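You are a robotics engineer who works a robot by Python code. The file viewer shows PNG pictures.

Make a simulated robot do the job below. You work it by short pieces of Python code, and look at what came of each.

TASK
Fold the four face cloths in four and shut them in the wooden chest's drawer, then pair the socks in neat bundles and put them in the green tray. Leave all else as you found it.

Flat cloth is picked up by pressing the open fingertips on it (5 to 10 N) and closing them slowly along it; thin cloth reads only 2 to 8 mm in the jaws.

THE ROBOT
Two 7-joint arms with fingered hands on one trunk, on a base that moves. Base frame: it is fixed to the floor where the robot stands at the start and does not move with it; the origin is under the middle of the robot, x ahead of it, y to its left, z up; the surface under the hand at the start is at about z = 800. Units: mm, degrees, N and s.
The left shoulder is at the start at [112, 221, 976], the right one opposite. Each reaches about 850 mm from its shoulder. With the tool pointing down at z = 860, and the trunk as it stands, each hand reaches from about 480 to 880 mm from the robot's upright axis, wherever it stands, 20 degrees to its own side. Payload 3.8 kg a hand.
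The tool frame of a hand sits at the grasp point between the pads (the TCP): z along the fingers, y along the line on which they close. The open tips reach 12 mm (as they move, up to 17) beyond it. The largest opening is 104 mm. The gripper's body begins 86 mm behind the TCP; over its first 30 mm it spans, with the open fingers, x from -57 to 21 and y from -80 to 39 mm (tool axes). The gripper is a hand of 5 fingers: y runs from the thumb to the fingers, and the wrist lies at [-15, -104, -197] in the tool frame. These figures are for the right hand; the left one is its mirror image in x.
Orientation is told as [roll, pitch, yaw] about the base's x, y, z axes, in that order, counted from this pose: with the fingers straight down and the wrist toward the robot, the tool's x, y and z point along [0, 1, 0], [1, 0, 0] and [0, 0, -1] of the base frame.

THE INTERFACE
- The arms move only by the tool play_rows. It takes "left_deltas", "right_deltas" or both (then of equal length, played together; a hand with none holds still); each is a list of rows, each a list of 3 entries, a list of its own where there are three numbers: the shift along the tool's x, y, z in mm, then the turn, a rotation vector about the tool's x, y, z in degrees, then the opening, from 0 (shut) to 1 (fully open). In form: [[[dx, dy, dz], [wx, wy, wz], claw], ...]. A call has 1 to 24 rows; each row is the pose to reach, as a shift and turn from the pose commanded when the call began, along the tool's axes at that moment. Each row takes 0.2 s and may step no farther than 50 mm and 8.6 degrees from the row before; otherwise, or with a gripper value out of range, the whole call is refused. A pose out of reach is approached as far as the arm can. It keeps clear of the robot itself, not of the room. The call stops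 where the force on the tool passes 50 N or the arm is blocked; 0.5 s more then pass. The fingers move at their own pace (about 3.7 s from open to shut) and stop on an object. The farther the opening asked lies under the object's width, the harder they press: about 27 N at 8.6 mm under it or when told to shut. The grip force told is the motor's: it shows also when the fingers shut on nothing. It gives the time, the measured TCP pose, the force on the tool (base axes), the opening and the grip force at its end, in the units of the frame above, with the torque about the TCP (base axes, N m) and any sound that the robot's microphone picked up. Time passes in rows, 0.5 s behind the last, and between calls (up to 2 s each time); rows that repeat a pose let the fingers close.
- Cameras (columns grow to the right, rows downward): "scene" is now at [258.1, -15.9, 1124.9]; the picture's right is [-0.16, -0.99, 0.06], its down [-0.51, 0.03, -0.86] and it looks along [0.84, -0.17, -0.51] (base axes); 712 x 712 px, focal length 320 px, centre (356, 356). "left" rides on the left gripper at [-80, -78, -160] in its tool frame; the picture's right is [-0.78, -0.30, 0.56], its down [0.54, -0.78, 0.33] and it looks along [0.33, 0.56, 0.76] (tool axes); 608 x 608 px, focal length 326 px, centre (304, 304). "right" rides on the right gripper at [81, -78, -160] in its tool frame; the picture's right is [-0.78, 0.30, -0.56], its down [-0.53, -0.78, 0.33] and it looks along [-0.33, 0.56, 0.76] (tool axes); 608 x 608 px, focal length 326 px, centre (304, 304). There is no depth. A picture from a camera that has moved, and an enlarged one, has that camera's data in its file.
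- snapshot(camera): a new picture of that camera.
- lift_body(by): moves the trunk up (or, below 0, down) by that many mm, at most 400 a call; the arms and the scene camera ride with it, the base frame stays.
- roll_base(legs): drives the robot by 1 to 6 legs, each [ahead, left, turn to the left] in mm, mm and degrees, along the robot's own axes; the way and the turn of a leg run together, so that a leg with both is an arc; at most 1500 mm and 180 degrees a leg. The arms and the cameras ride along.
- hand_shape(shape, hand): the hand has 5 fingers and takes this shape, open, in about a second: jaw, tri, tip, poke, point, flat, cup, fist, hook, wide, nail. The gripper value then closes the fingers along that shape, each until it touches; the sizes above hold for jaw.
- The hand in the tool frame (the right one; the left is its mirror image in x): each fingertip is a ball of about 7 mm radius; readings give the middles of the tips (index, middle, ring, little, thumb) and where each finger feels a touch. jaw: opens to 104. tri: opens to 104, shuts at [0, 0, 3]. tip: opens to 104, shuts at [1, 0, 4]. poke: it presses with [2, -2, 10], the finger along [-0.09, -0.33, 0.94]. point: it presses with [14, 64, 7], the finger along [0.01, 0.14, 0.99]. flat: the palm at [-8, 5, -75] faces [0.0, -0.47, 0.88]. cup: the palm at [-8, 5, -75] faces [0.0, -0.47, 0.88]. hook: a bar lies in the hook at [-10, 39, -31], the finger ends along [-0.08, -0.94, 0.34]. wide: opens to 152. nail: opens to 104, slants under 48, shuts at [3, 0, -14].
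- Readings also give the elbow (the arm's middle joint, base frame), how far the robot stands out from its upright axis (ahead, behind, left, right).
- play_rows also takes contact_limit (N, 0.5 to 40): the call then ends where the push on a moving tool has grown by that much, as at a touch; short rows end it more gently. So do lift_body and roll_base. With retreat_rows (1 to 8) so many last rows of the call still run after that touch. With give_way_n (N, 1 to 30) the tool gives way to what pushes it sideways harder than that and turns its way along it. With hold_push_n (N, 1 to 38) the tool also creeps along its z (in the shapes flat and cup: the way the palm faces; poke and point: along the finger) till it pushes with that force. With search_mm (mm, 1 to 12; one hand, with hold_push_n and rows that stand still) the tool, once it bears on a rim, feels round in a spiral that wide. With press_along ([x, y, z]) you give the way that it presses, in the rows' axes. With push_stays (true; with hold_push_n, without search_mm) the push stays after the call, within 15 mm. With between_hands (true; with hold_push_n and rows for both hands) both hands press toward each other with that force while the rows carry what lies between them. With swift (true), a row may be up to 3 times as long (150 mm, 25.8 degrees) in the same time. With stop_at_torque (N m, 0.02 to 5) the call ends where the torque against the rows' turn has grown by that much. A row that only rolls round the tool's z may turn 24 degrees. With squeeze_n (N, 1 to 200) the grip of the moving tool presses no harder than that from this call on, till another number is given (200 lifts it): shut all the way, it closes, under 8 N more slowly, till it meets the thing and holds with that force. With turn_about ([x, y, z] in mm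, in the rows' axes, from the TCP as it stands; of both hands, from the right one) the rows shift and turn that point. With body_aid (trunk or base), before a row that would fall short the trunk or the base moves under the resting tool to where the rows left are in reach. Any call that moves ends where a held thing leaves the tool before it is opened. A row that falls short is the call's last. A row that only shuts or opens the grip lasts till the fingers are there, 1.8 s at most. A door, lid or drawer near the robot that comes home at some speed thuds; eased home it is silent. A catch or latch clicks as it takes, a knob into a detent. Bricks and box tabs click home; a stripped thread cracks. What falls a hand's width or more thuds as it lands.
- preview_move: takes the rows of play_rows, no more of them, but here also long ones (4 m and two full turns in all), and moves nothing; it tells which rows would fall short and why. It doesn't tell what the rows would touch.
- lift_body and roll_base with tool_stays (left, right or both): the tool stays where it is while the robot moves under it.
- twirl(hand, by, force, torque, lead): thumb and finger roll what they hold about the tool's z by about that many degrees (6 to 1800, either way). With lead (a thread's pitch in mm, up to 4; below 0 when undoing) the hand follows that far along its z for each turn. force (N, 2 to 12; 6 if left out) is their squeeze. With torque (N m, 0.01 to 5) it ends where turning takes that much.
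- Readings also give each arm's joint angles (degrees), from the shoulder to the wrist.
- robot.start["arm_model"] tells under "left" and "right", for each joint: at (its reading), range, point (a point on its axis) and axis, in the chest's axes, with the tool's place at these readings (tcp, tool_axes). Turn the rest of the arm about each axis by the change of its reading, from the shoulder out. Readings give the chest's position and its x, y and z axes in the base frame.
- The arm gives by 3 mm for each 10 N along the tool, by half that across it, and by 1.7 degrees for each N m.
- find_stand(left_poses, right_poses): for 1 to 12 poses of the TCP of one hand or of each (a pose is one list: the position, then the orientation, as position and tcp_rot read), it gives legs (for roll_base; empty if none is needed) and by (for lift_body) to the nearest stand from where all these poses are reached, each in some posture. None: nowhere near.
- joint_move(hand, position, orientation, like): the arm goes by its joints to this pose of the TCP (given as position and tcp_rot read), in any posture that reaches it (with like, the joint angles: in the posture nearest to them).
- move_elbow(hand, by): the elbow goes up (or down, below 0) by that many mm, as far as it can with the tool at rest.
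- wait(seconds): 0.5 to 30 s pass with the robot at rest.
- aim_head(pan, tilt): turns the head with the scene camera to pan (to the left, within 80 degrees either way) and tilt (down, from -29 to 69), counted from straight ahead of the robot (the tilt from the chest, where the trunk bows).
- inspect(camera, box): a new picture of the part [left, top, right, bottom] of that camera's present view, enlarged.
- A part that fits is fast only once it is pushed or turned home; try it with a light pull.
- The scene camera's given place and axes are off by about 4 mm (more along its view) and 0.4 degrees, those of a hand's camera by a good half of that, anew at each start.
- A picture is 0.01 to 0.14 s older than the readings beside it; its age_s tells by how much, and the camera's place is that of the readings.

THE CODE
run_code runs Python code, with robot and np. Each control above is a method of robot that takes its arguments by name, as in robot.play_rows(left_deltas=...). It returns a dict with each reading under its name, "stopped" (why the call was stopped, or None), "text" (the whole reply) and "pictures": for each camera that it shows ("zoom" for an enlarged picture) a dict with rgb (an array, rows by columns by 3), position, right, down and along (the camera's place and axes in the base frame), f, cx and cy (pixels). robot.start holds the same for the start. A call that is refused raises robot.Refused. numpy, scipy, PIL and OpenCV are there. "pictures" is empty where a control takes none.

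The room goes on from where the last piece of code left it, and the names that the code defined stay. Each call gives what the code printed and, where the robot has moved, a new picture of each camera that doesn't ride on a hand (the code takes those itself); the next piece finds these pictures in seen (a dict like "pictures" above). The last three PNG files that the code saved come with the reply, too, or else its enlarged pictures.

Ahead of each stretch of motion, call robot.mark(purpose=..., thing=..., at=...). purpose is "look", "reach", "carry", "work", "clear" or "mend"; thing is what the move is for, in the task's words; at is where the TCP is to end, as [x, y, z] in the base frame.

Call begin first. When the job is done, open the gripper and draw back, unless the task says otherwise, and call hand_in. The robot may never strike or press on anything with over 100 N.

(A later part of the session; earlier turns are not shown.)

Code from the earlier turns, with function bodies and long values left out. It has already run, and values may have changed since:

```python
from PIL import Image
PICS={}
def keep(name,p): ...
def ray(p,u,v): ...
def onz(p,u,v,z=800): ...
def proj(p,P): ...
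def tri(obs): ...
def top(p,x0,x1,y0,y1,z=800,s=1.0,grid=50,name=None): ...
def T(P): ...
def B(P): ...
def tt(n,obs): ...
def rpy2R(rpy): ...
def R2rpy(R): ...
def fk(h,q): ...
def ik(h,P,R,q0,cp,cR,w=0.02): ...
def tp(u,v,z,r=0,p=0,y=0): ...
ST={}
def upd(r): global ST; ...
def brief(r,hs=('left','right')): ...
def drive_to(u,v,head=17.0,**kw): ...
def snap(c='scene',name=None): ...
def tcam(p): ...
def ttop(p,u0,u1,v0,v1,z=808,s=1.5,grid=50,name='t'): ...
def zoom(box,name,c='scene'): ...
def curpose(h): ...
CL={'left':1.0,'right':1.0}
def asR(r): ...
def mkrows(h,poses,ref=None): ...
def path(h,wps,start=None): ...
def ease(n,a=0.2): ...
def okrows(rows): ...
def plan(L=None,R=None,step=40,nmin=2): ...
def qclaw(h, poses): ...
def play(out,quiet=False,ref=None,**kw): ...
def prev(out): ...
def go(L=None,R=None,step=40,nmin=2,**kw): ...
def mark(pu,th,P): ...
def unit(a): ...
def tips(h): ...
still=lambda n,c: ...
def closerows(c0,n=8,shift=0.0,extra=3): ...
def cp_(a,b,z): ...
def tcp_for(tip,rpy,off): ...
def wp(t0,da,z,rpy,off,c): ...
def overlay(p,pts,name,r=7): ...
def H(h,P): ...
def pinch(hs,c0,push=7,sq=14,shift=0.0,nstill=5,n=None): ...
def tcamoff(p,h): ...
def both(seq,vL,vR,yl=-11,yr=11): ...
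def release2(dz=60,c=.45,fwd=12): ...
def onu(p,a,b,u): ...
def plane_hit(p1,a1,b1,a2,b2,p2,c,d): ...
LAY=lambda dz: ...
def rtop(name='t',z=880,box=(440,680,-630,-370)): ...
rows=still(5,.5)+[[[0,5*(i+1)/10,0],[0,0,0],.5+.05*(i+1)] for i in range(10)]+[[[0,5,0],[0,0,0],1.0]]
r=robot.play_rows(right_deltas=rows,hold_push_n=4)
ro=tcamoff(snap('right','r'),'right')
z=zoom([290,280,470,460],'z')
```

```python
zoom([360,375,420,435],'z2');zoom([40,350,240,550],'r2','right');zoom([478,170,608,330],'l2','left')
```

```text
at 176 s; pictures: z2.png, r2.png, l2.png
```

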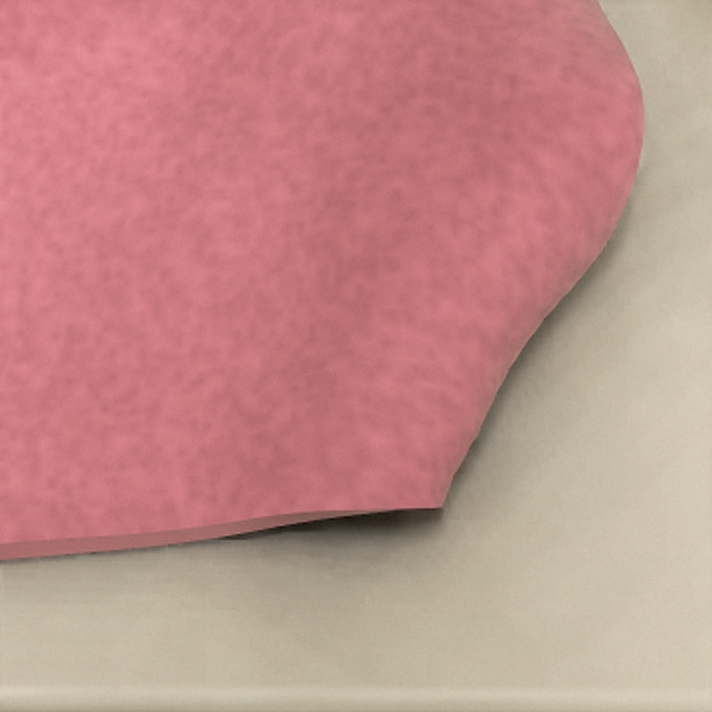

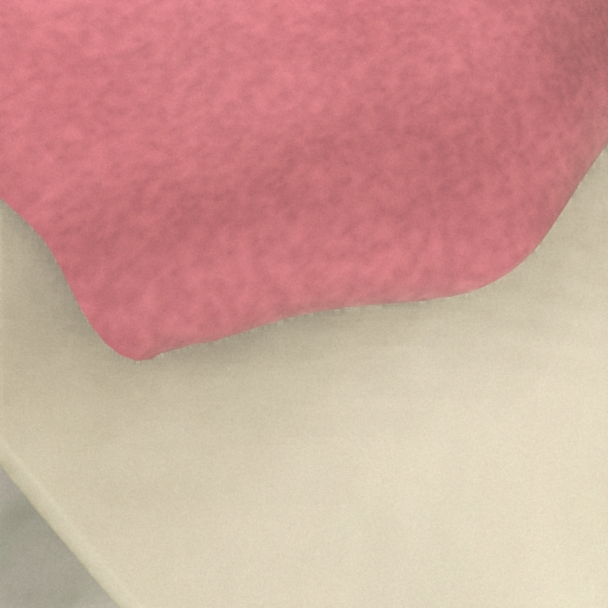

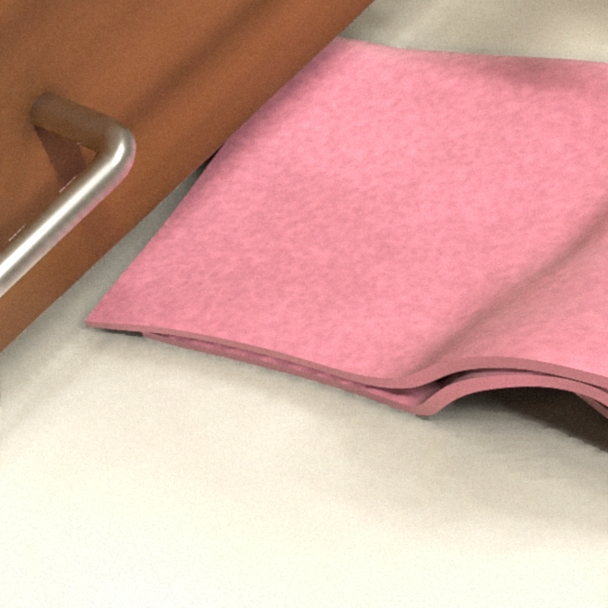

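```python
mark('mend','pink face cloth',[320,-490,822])
go(R=[(H('right',[320,-505,862]),[0,0,10],.56),(H('right',[321,-490,845]),[0,-1,6],.56),(H('right',[321,-490,829]),None,None)],step=20)
rows=still(5,.56)+[[[0,8*(i+1)/9,0],[0,0,0],.56+.44*(i+1)/9] for i in range(9)]+[[[0,8,0],[0,0,0],1.0]]
r=robot.play_rows(right_deltas=rows,hold_push_n=4);brief(r,('right',));CL['right']=1.0
ro=tcamoff(snap('right','r'),'right');z=zoom([290,280,470,460],'z')
Image.fromarray(np.hstack([ttop(p_,180,500,-650,-400,z=812,s=2.2,grid=25,name=None) for p_ in(ro,z)])).save('t.png')
```

```text
t 178.2 stopped: None
  R uvz [ 319.1 -480.   826.4] rpy [ 0.2 -1.   6.1] F [ 0.4 -0.1  0.4] op 59.5 gf 0.1 q [ 81  25 -88 101  36 -76  76]
   > right joints allow a turn about the tool's z of: [120.0, -150.0]
t 183.6 stopped: None
  R uvz [ 326.7 -479.7  818.8] rpy [ 0.1 -0.7  6.1] F [-0.2 -0.1  3.9] op 96.7 gf 0.0 q [ 81  25 -88  99  36 -74  74]
   > right joints allow a turn about the tool's z of: [120.0, -140.0]
at 185 s; pictures: scene, r.png, z.png, t.png
```

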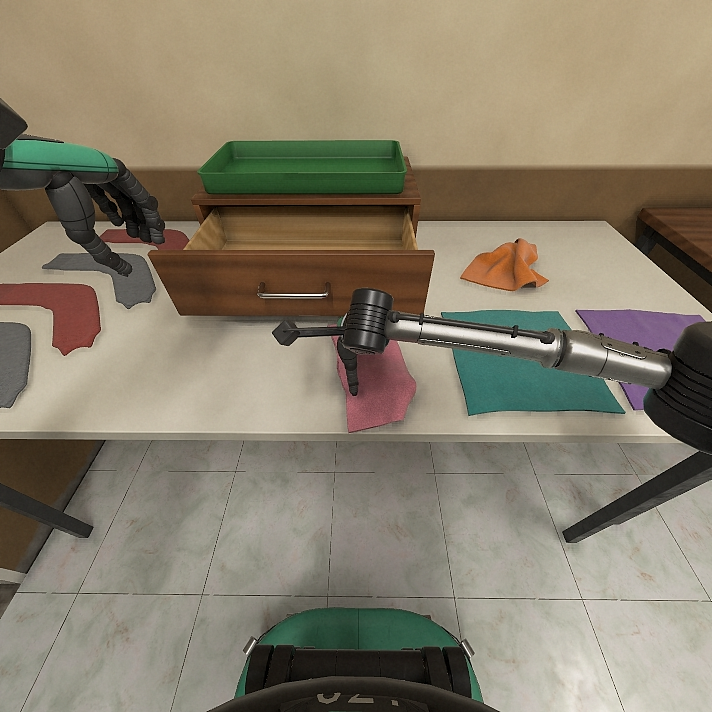

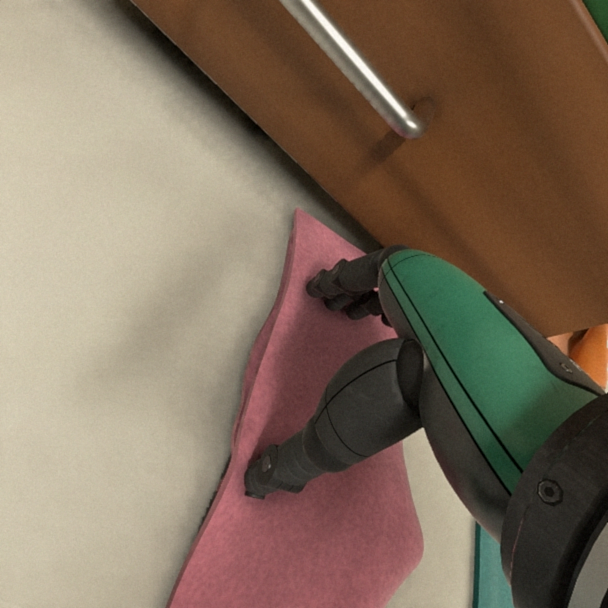

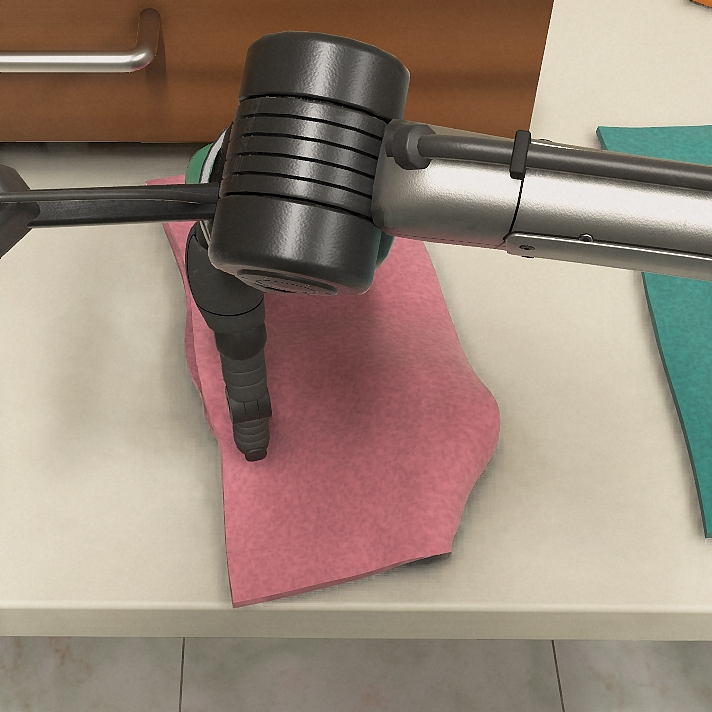

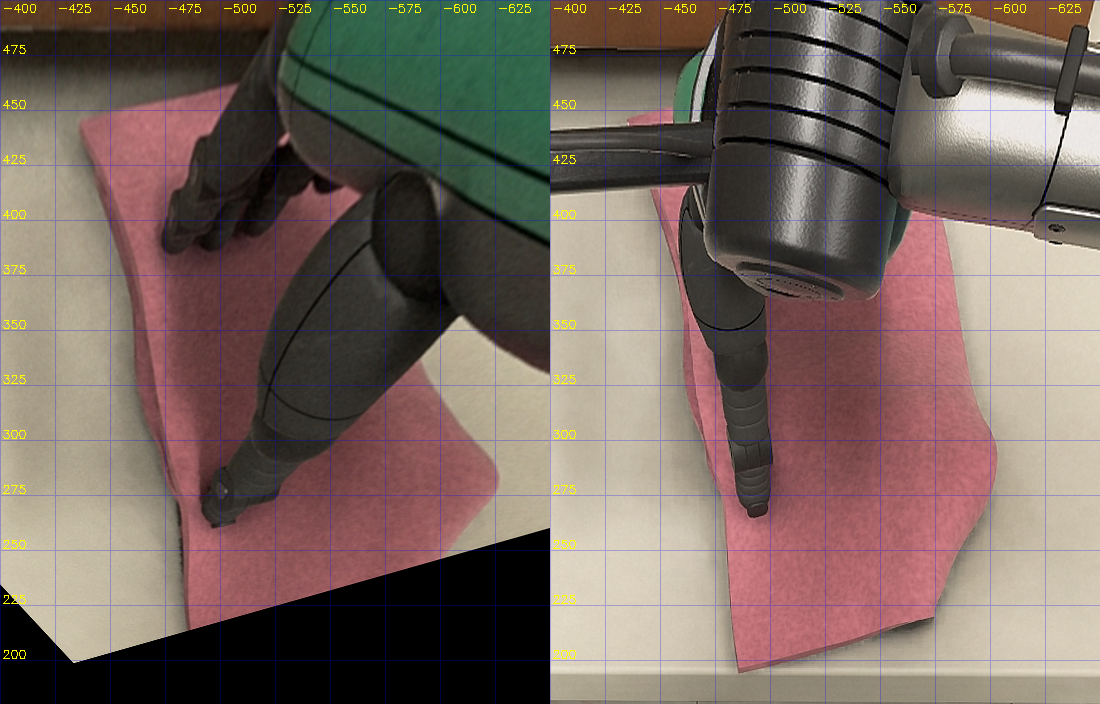

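```python
g=np.array([328.4,-522.5]);oR=[0,-2,11.3]
mark('mend','pink face cloth',[*g,820])
PR,_=curpose('right')
go(R=[(PR+[0,0,16],None,.9),(H('right',[*g,846]),oR,.58),(H('right',[*g,832]),None,None)],step=9,nmin=9)
pinch(('right',),.58,push=8,sq=15)
zoom([290,280,470,460],'z1')
go(R=[(H('right',[g[0]-2,g[1],870]),None,None),(H('right',[320,-515,940]),[0,0,5],None),(H('right',[300,-505,1010]),[0,0,0],None)],step=22)
snap('right','r');zoom([280,220,460,400],'z')
```

```text
t 187.4 stopped: None
  R uvz [ 326.  -512.5  827.9] rpy [ 0.  -2.4 11.1] F [ 0.5 -0.1  0.2] op 60.1 gf 0.0 q [ 81  33 -88 105  37 -69  69]
   > right joints allow a turn about the tool's z of: [150.0, -160.0]
t 193.8 stopped: None
  R uvz [ 326.9 -512.3  817.8] rpy [ 0.1 -2.7 11.2] F [-0.3 -0.4  7.7] op 18.0 gf 15.0 q [ 80  32 -88 104  35 -68  70]
   > left_mean force: [-0.12, 0.41, 0.23]
   > right_mean force: [0.55, 0.0, 6.62]
   > right joints allow a turn about the tool's z of: [140.0, -150.0]
   right [[6.1, 16.1, 2.6], [-11.7, 15.8, 2.3], [-27.7, 12.4, -0.6], [-42.8, 13.4, -11.9], [0.9, -8.0, 0.0]]
t 196.4 stopped: None
  R uvz [ 297.7 -494.3 1003.2] rpy [-0.3  0.3  0. ] F [ 0.3 -0.1 -0.3] op 13.6 gf 15.2 q [ 96  26 -75 108  55 -96  75]
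   > right joints allow a turn about the tool's z of: [130.0, -160.0]
at 198 s; pictures: scene, z1.png, r.png, z.png
```

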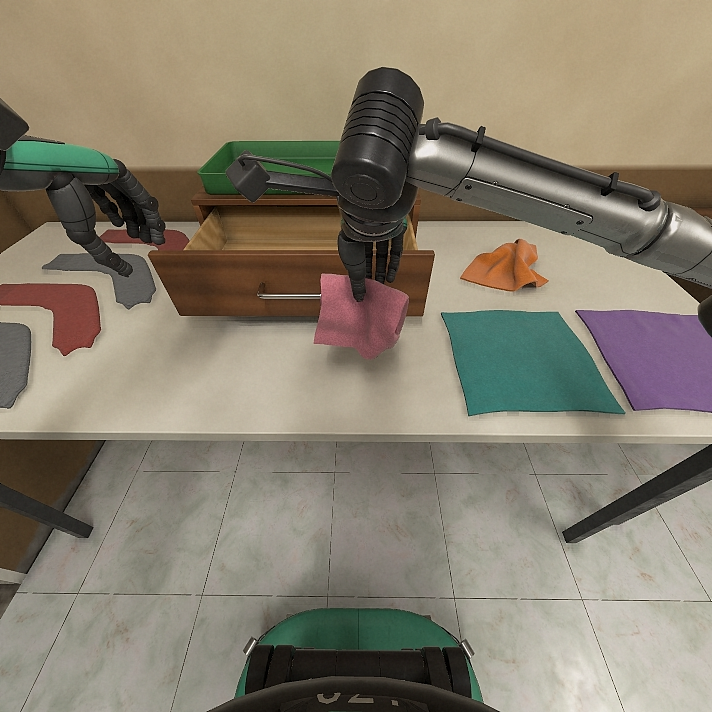

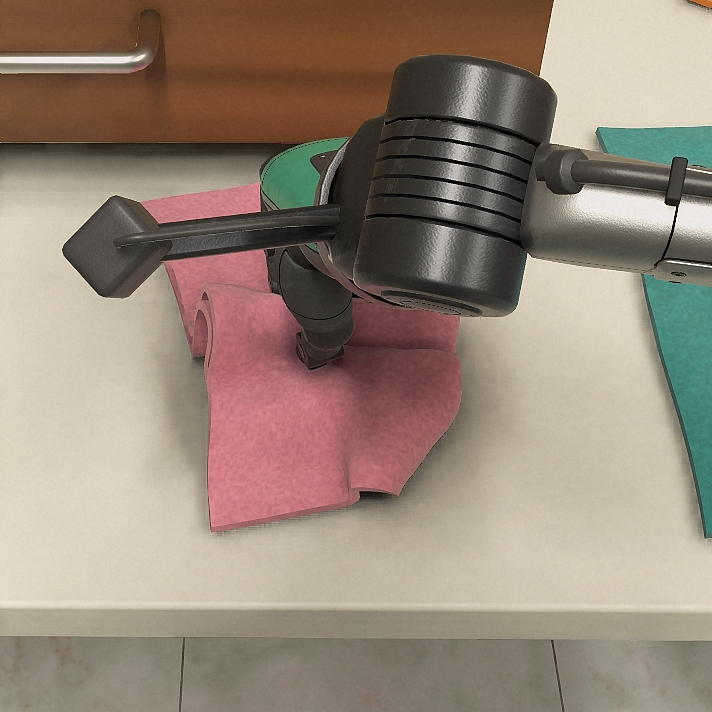

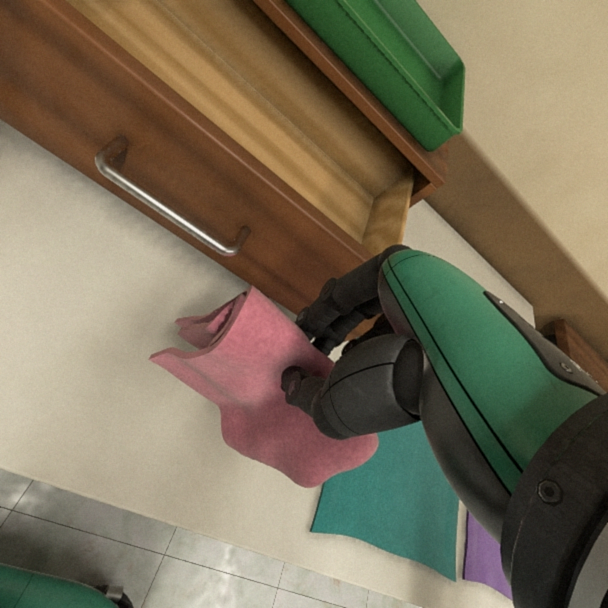

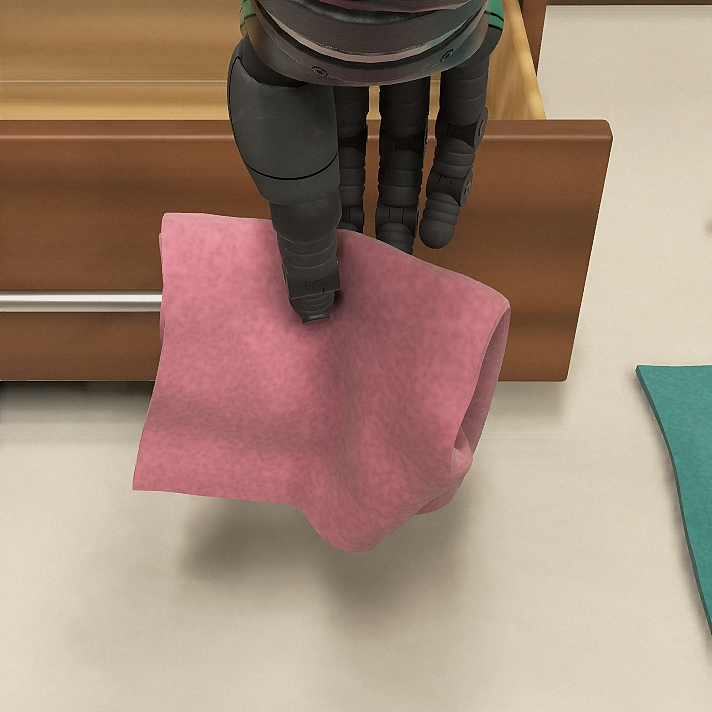

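```python
snap('left','l');zoom([448,90,608,330],'l2','left');zoom([130,270,400,510],'r2','right')
```

```text
at 198 s; pictures: l.png, l2.png, r2.png
```

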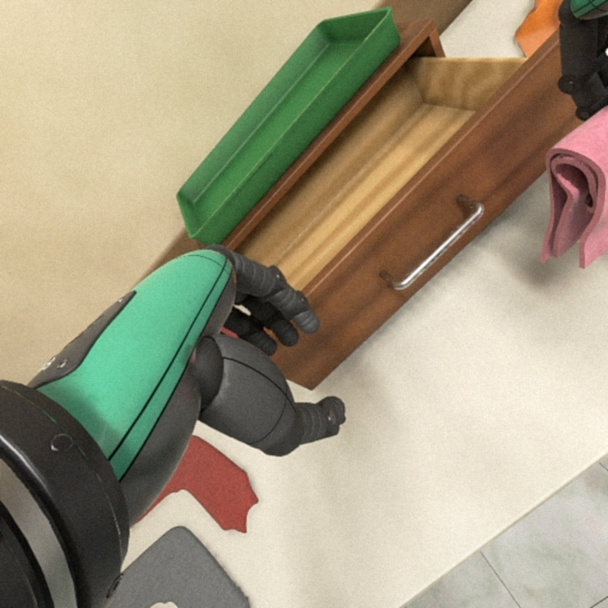

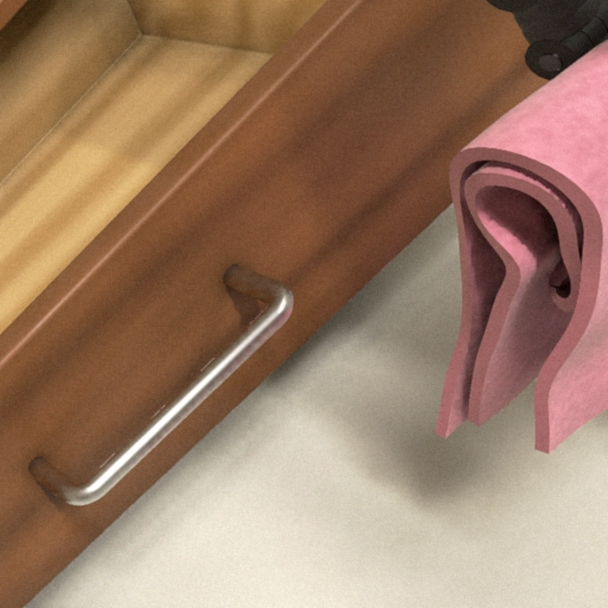

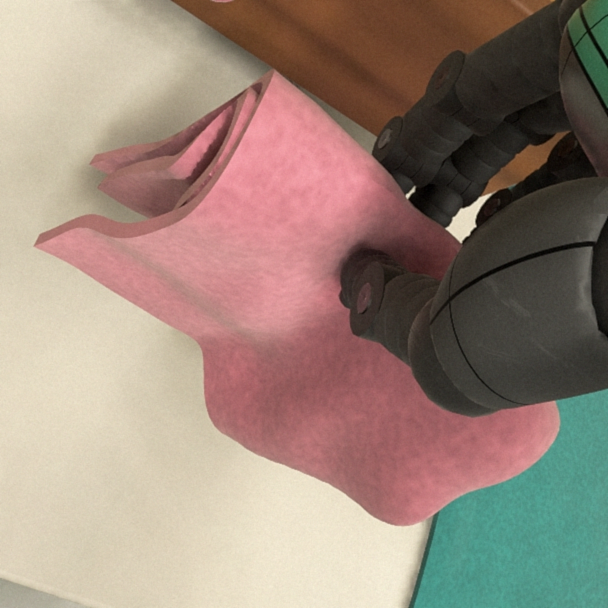

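```python
PICS['r2o']=tcamoff(PICS['r2'],'right')
tt('B',[('z',133,489),('l2',543,451),('r2o',36,245)])
tt('B edge',[('l2',540,385),('r2o',78,218)])
tt('B edge2',[('l2',590,290),('r2o',170,218)])
tt('D',[('l2',475,422),('r2o',100,187)])
tt('A',[('l2',442,436),('r2o',90,163)])
tt('bottom edge',[('z',300,505),('r2o',203,345)])
print(rpy2R([-90,0,0]),rpy2R([90,0,0]))
```

```text
B [ 284.3 -434.2  922.5] [1.4 2.5 2.7]
B edge [ 289.5 -439.7  948.6] [1.8 1.8]
B edge2 [ 293.  -459.3  969.1] [0.3 0.3]
D [ 318.  -444.4  899.4] [2.5 2.5]
A [ 326.5 -437.6  891.7] [2.2 2.2]
bottom edge [ 278.3 -497.1  919.9] [0.8 0.8]
[[ 0.  1.  0.]
 [ 0.  0. -1.]
 [-1.  0. -0.]] [[ 0.  1.  0.]
 [ 0.  0.  1.]
 [ 1.  0. -0.]]
at 198 s; pictures: none, as the robot has not moved
```

```python
oB=[-80,0,0]
pl=plan(L=[([283,-310,1000],[-45,-3,-5],.33),([283,-385,955],oB,.27),([283,-415,950],None,None)],step=36);print(len(pl['left']));r=prev(pl)
if 'every row' in r['text']:
    mark('mend','pink face cloth',[283,-459,942])
    play(pl);print(T(ST['left_elbow']));snap('left','l');zoom([250,260,430,440],'z');snap('right','r');print(tips('left'))
```

```text
16
preview: every row is in reach
left fingertips at the last pose, as now bent (base frame): [[420.0, -311.0, 955.0], [419.0, -308.0, 939.0], [417.0, -302.0, 924.0], [415.0, -287.0, 910.0], [365.0, -326.0, 950.0]]
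t 201.6 stopped: None
  L uvz [ 283.4 -415.7  950.3] rpy [-80.   -0.1  -0.2] F [0.  0.7 0.7] op 27.0 gf 0.1 q [  9  19   0 117  79 -54  33]
   > left joints allow a turn about the tool's z of: [180.0, -150.0]
[-127.4 -180.4  854.8]
[[ 304.6 -420.6  955.7]
 [ 305.  -418.3  938.8]
 [ 305.6 -411.5  923.8]
 [ 307.9 -396.5  910.1]
 [ 261.4 -418.5  949.7]]
at 202 s; pictures: scene, l.png, z.png, r.png
```

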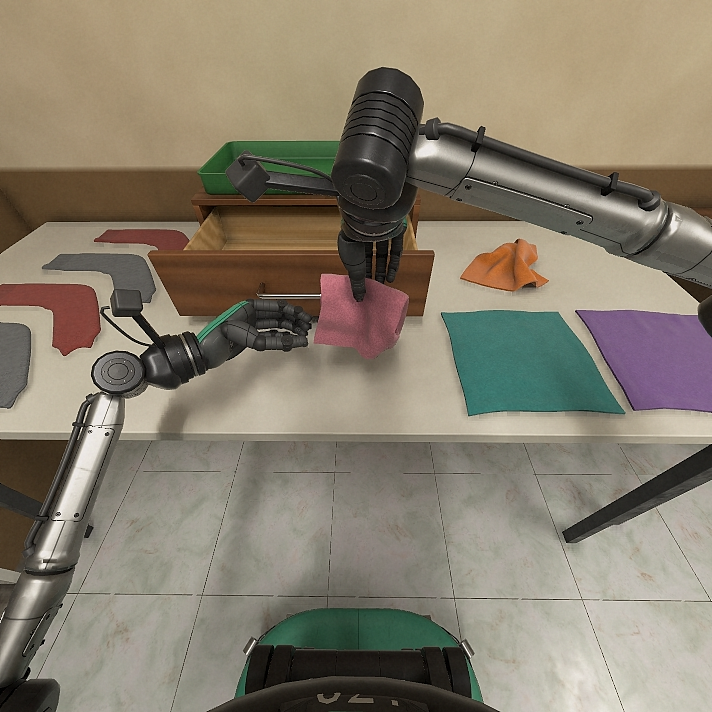

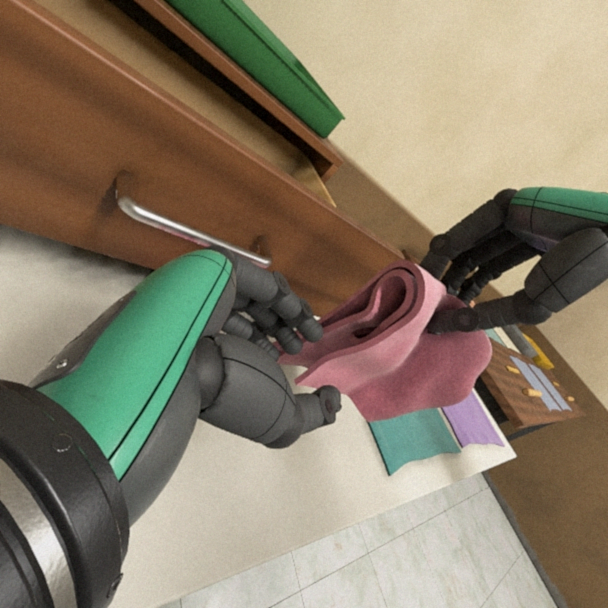

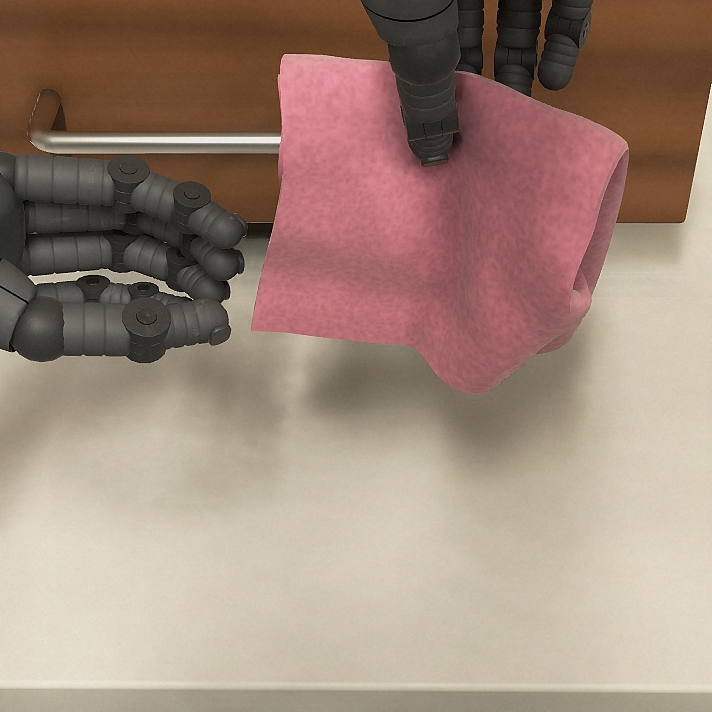

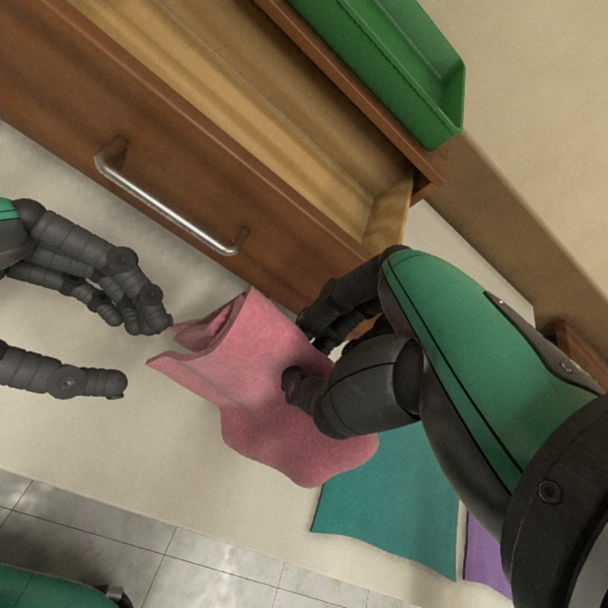

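```python
mark('mend','pink face cloth',[282,-461,939])
go(L=[([282,-461,939],None,None)],step=12)
r=robot.play_rows(left_deltas=closerows(.27,6,0,2),squeeze_n=14);brief(r,('left',));CL['left']=0;print(r['left_fingertips'])
snap('left','l');zoom([250,260,430,440],'z');snap('right','r')
```

```text
t 203.2 stopped: None
  L uvz [ 281.6 -460.4  938.3] rpy [-79.9  -0.1  -0.2] F [0.3 0.7 0.6] op 27.3 gf 0.1 q [  9  15  -5 117  72 -51  35]
   > left joints allow a turn about the tool's z of: [190.0, -150.0]
t 206.4 stopped: None
  L uvz [ 281.6 -460.4  938.4] rpy [-79.9  -0.1  -0.2] F [0.2 0.7 0.6] op 7.1 gf 13.8 q [  9  15  -5 117  72 -51  35]
   > left_mean force: [0.02, 0.73, 0.59]
   > right_mean force: [0.32, -0.03, -0.16]
   > left joints allow a turn about the tool's z of: [190.0, -150.0]
[[-6.0, 10.1, 4.3], [10.7, 8.7, 3.4], [27.1, 5.6, 0.3], [43.6, 8.4, -12.4], [-1.2, -4.9, 1.7]]
at 207 s; pictures: scene, l.png, z.png, r.png
```

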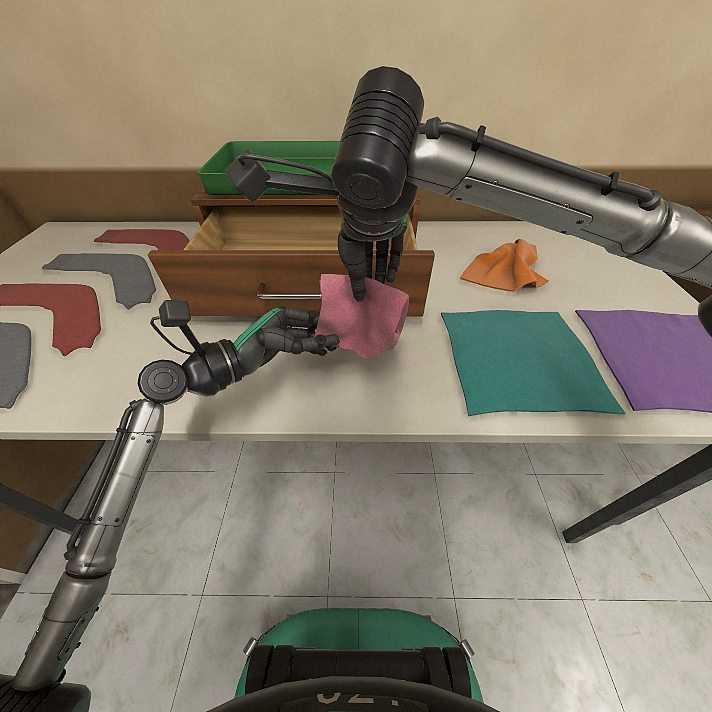

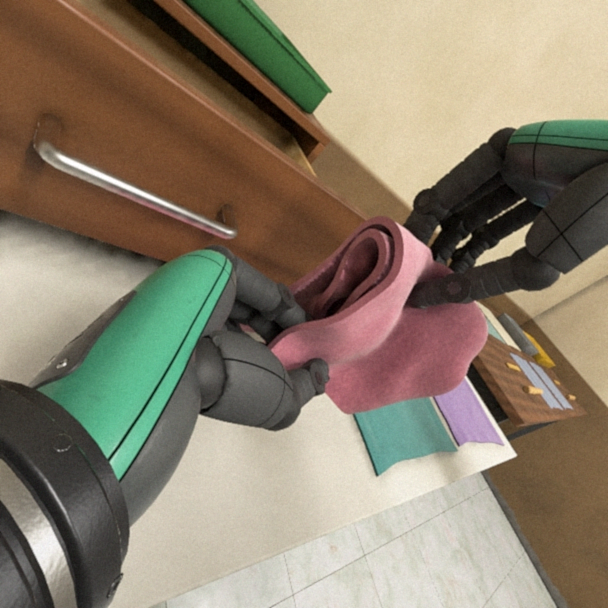

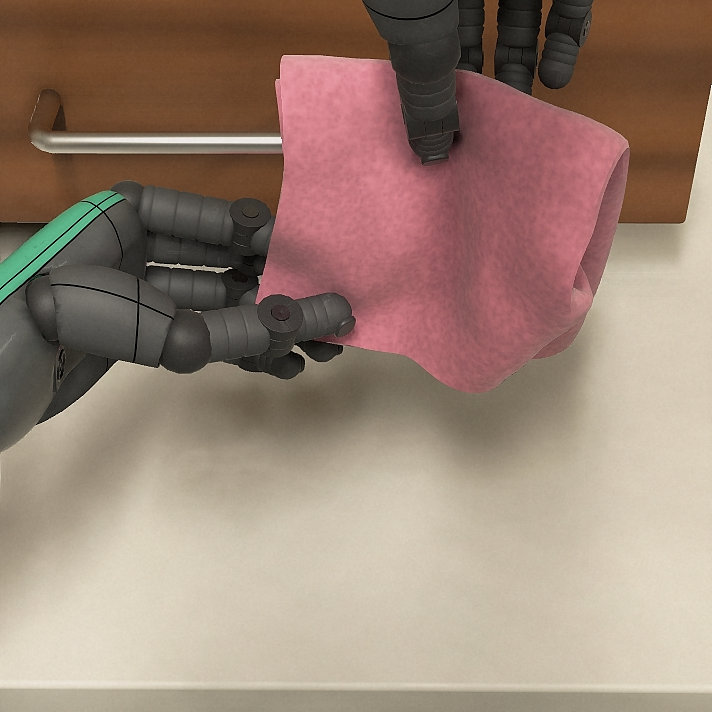

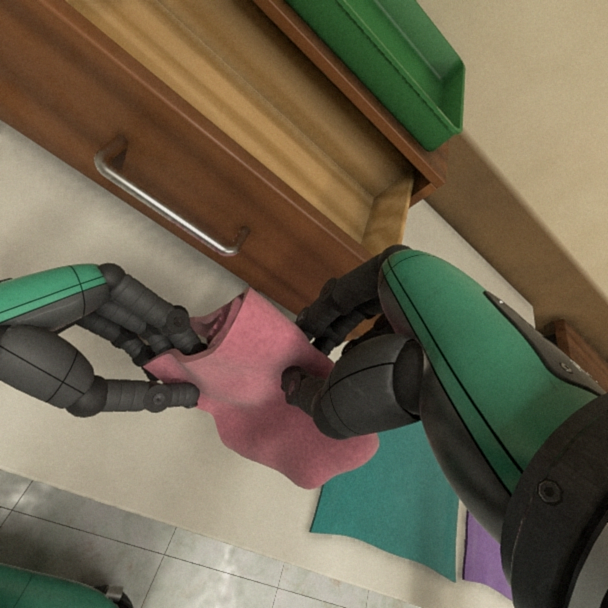

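```python
mark('mend','pink face cloth',[290,-440,1165])
PR,_=curpose('right')
go(R=[(PR+[0,-22,-25],None,0.0),(PR+[0,-28,-32],None,.3)],step=8,nmin=7,quiet=True)
go(R=[([300,-590,1010],[0,0,10],.4),([290,-700,1040],[20,0,15],.45)],step=36,quiet=True)
pl=plan(L=[([285,-450,1040],[-60,0,0],None),([290,-440,1165],[-30,-10,0],None)],step=28);r=prev(pl)
if 'every row' in r['text']:
    play(pl);snap('left','l');snap('right','r');zoom([200,100,500,400],'z')
```

```text
preview: every row is in reach
left fingertips at the last pose, as now bent (base frame): [[418.0, -340.0, 1167.0], [412.0, -325.0, 1159.0], [405.0, -311.0, 1153.0], [400.0, -292.0, 1155.0], [402.0, -338.0, 1164.0]]
t 214.2 stopped: None
  L uvz [ 290.9 -439.7 1165.1] rpy [-30.  -10.1   0.4] F [0.3 0.6 0.2] op 4.7 gf 13.8 q [  72   26  -24  119   51 -102   62]
   > left joints allow a turn about the tool's z of: [210.0, -140.0]
at 216 s; pictures: scene, l.png, r.png, z.png
```

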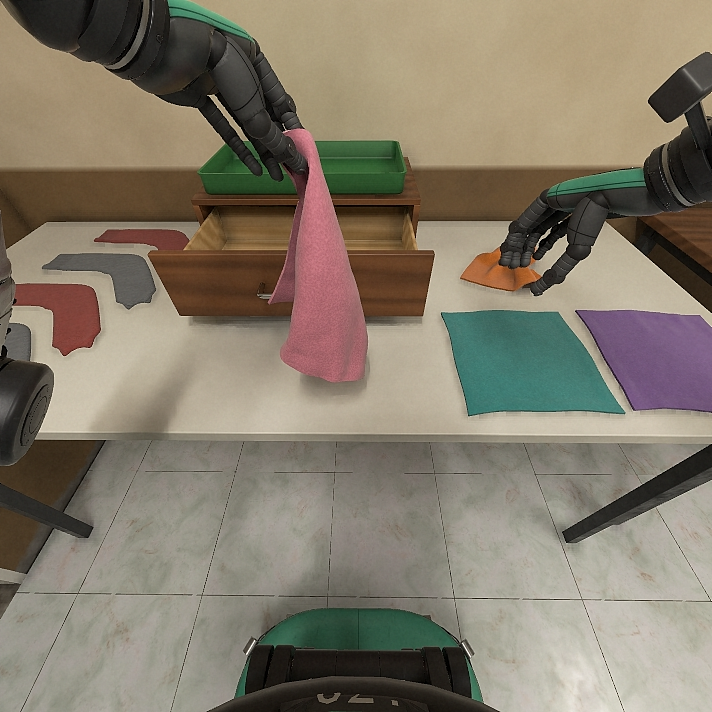

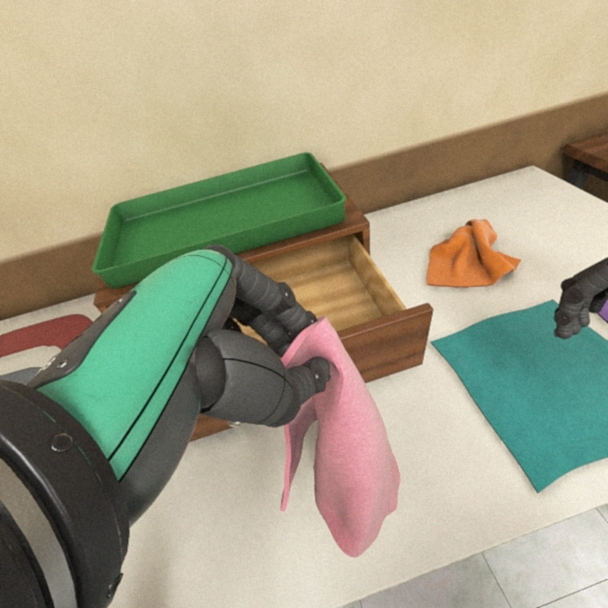

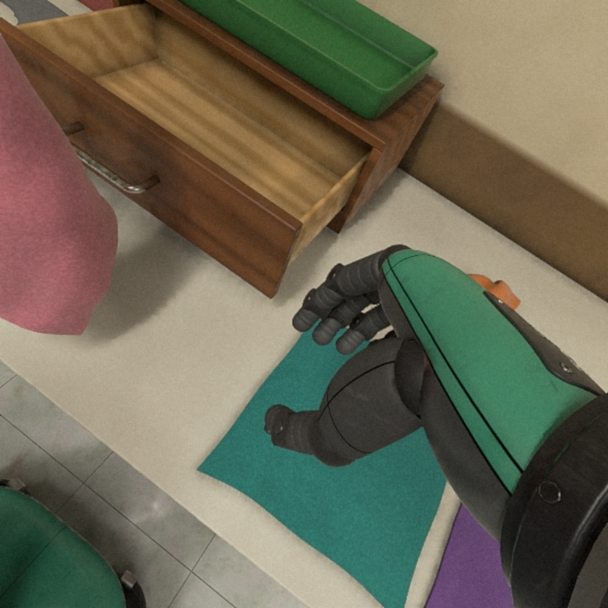

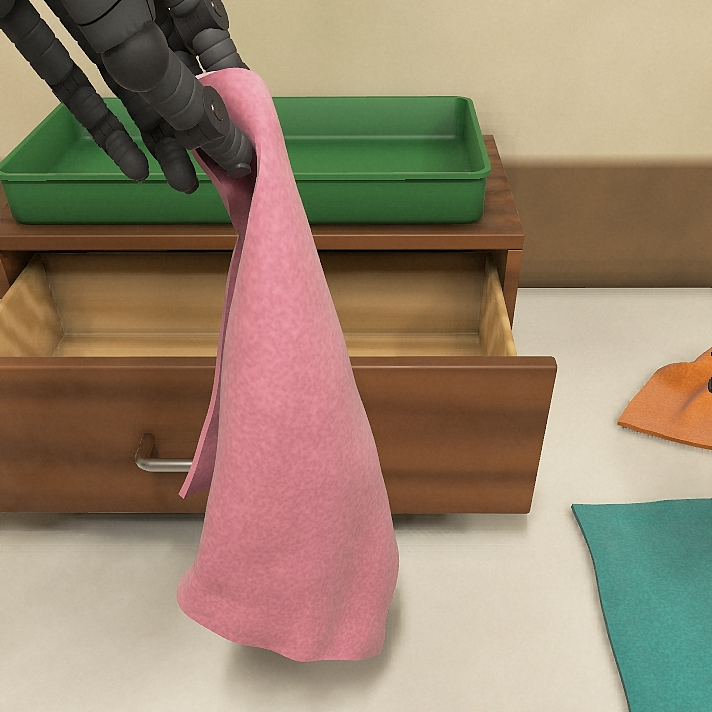

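```python
PICS['ro']=tcamoff(PICS['r'],'right')
tt('side corner',[('z',183,496),('l',283,510)])
tt('bottom',[('z',300,660),('l',355,556)])
tt('bottom R',[('z',381,655),('ro',82,334)])
zoom([240,300,420,570],'l2','left');zoom([250,240,390,390],'z2');zoom([0,120,220,340],'r2','right')
```

```text
side corner [ 265.7 -390.8 1002.1] [4.8 4.8]
bottom [ 229.  -444.7  905.3] [10. 10.]
bottom R [ 260.6 -507.2  868.3] [4.9 4.9]
at 220 s; pictures: l2.png, z2.png, r2.png
```

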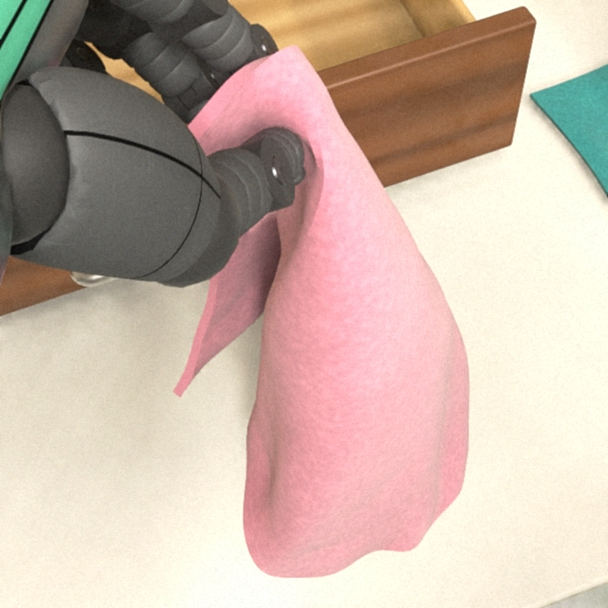

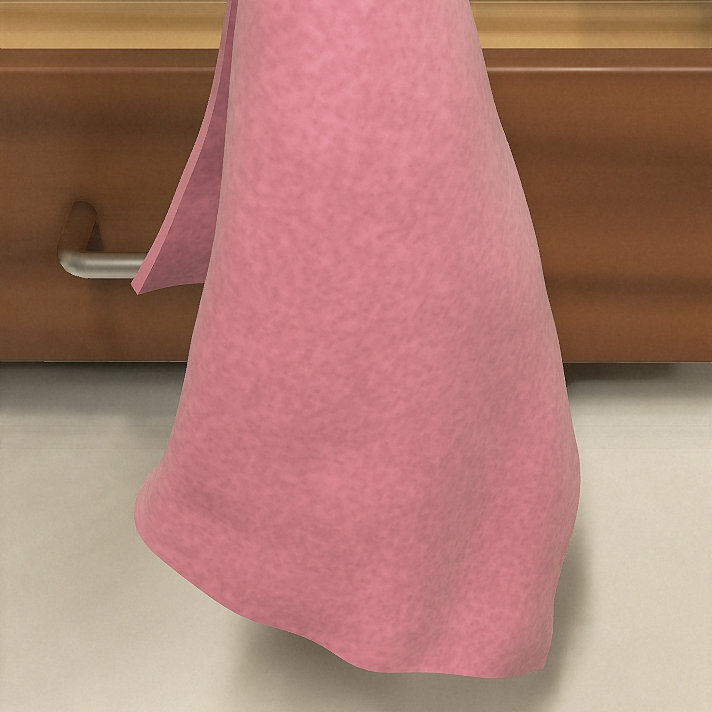

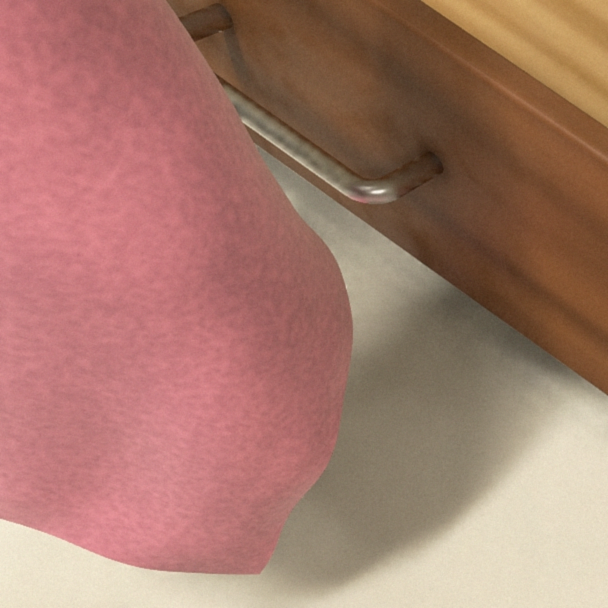

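```python
zoom([240,380,420,560],'l2','left');zoom([250,250,390,390],'z2');snap('right','r')
```

```text
at 221 s; pictures: l2.png, z2.png, r.png
```

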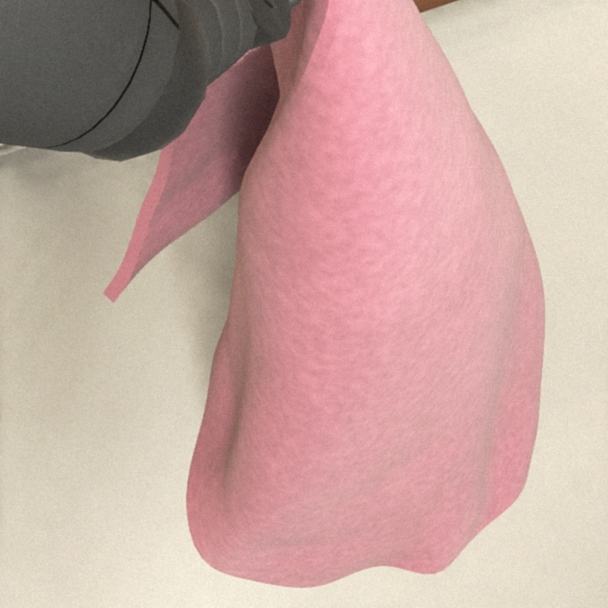

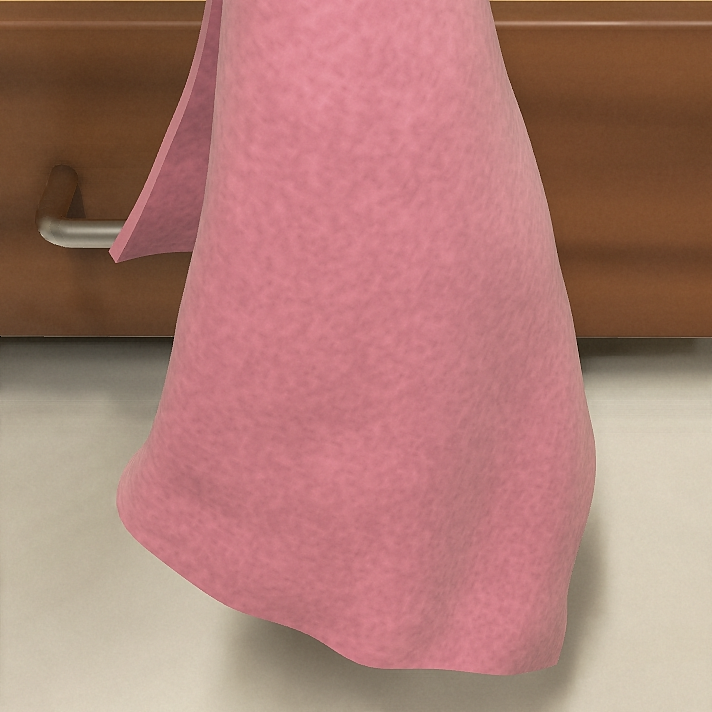

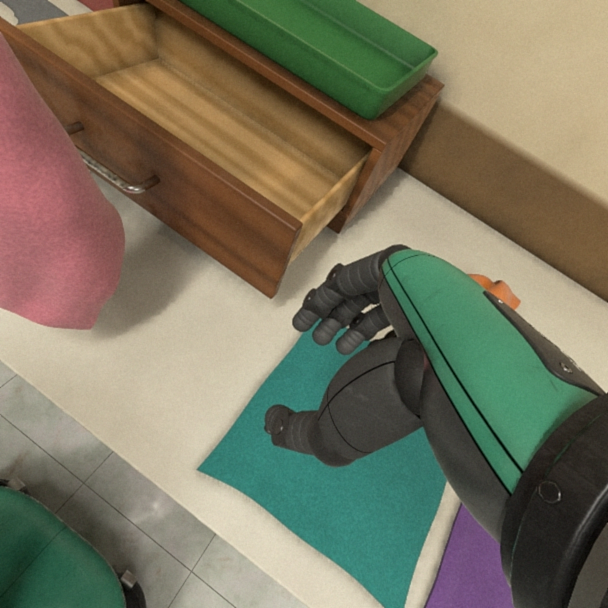

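```python
PICS['ro']=tcamoff(PICS['r'],'right')
cC=tt('side corner',[('z2',113,257),('l2',109,297)])
tt('bottom R',[('z2',557,663),('ro',91,328)])
def epi(k1,a,b,k2,poly):
    # point on polyline (in k2) matching pixel (a,b) in k1
    best=None;poly=np.array(poly,float)
    for i in range(len(poly)-1):
        for t in np.linspace(0,1,50):
            q=poly[i]*(1-t)+poly[i+1]*t;X,e=tri([(PICS[k1],a,b),(PICS[k2],*q)])
            if best is None or e[0]<best[0]: best=(e[0],T(X))
    return best
print(epi('z2',160,160,'l2',[(109,297),(130,255),(150,200),(165,150)]))
print(epi('z2',190,252,'l2',[(113,301),(145,262),(190,228),(240,195)]))
print(T(PICS['l2']['position']),T(PICS['z2']['position']))
```

```text
side corner [ 307.3 -380.2  984.7] [1.6 1.6]
bottom R [ 270.1 -502.6  850.7] [0.2 0.2]
(0.011128406329020273, array([ 309.1, -396.5, 1014.8]))
(0.07855249178840719, array([ 317.7, -397.5,  978.3]))
[ 182.3 -430.8 1326.7] [ -56.8 -497.4 1262.4]
at 221 s; pictures: none, as the robot has not moved
```

```python
pl=plan(L=[([270,-450,1170],[-25,-8,-70],None)],step=22);r=prev(pl)
if 'every row' in r['text']:
    mark('mend','pink face cloth',[270,-450,1170])
    play(pl);robot.wait(seconds=2);snap('left','l');snap('right','r');zoom([200,130,500,430],'z')
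```

```text
preview: every row is in reach
left fingertips at the last pose, as now bent (base frame): [[389.0, -365.0, 1171.0], [401.0, -353.0, 1164.0], [412.0, -341.0, 1160.0], [428.0, -331.0, 1164.0], [385.0, -349.0, 1169.0]]
t 225.6 stopped: None
  L uvz [ 269.8 -449.8 1170.4] rpy [-25.3  -8.1 -70.2] F [0.  0.4 0.2] op 4.3 gf 13.9 q [  85   21  -29   80  100 -103   -3]
   > left joints allow a turn about the tool's z of: [50.0, -150.0]
at 228 s; pictures: scene, l.png, r.png, z.png
```

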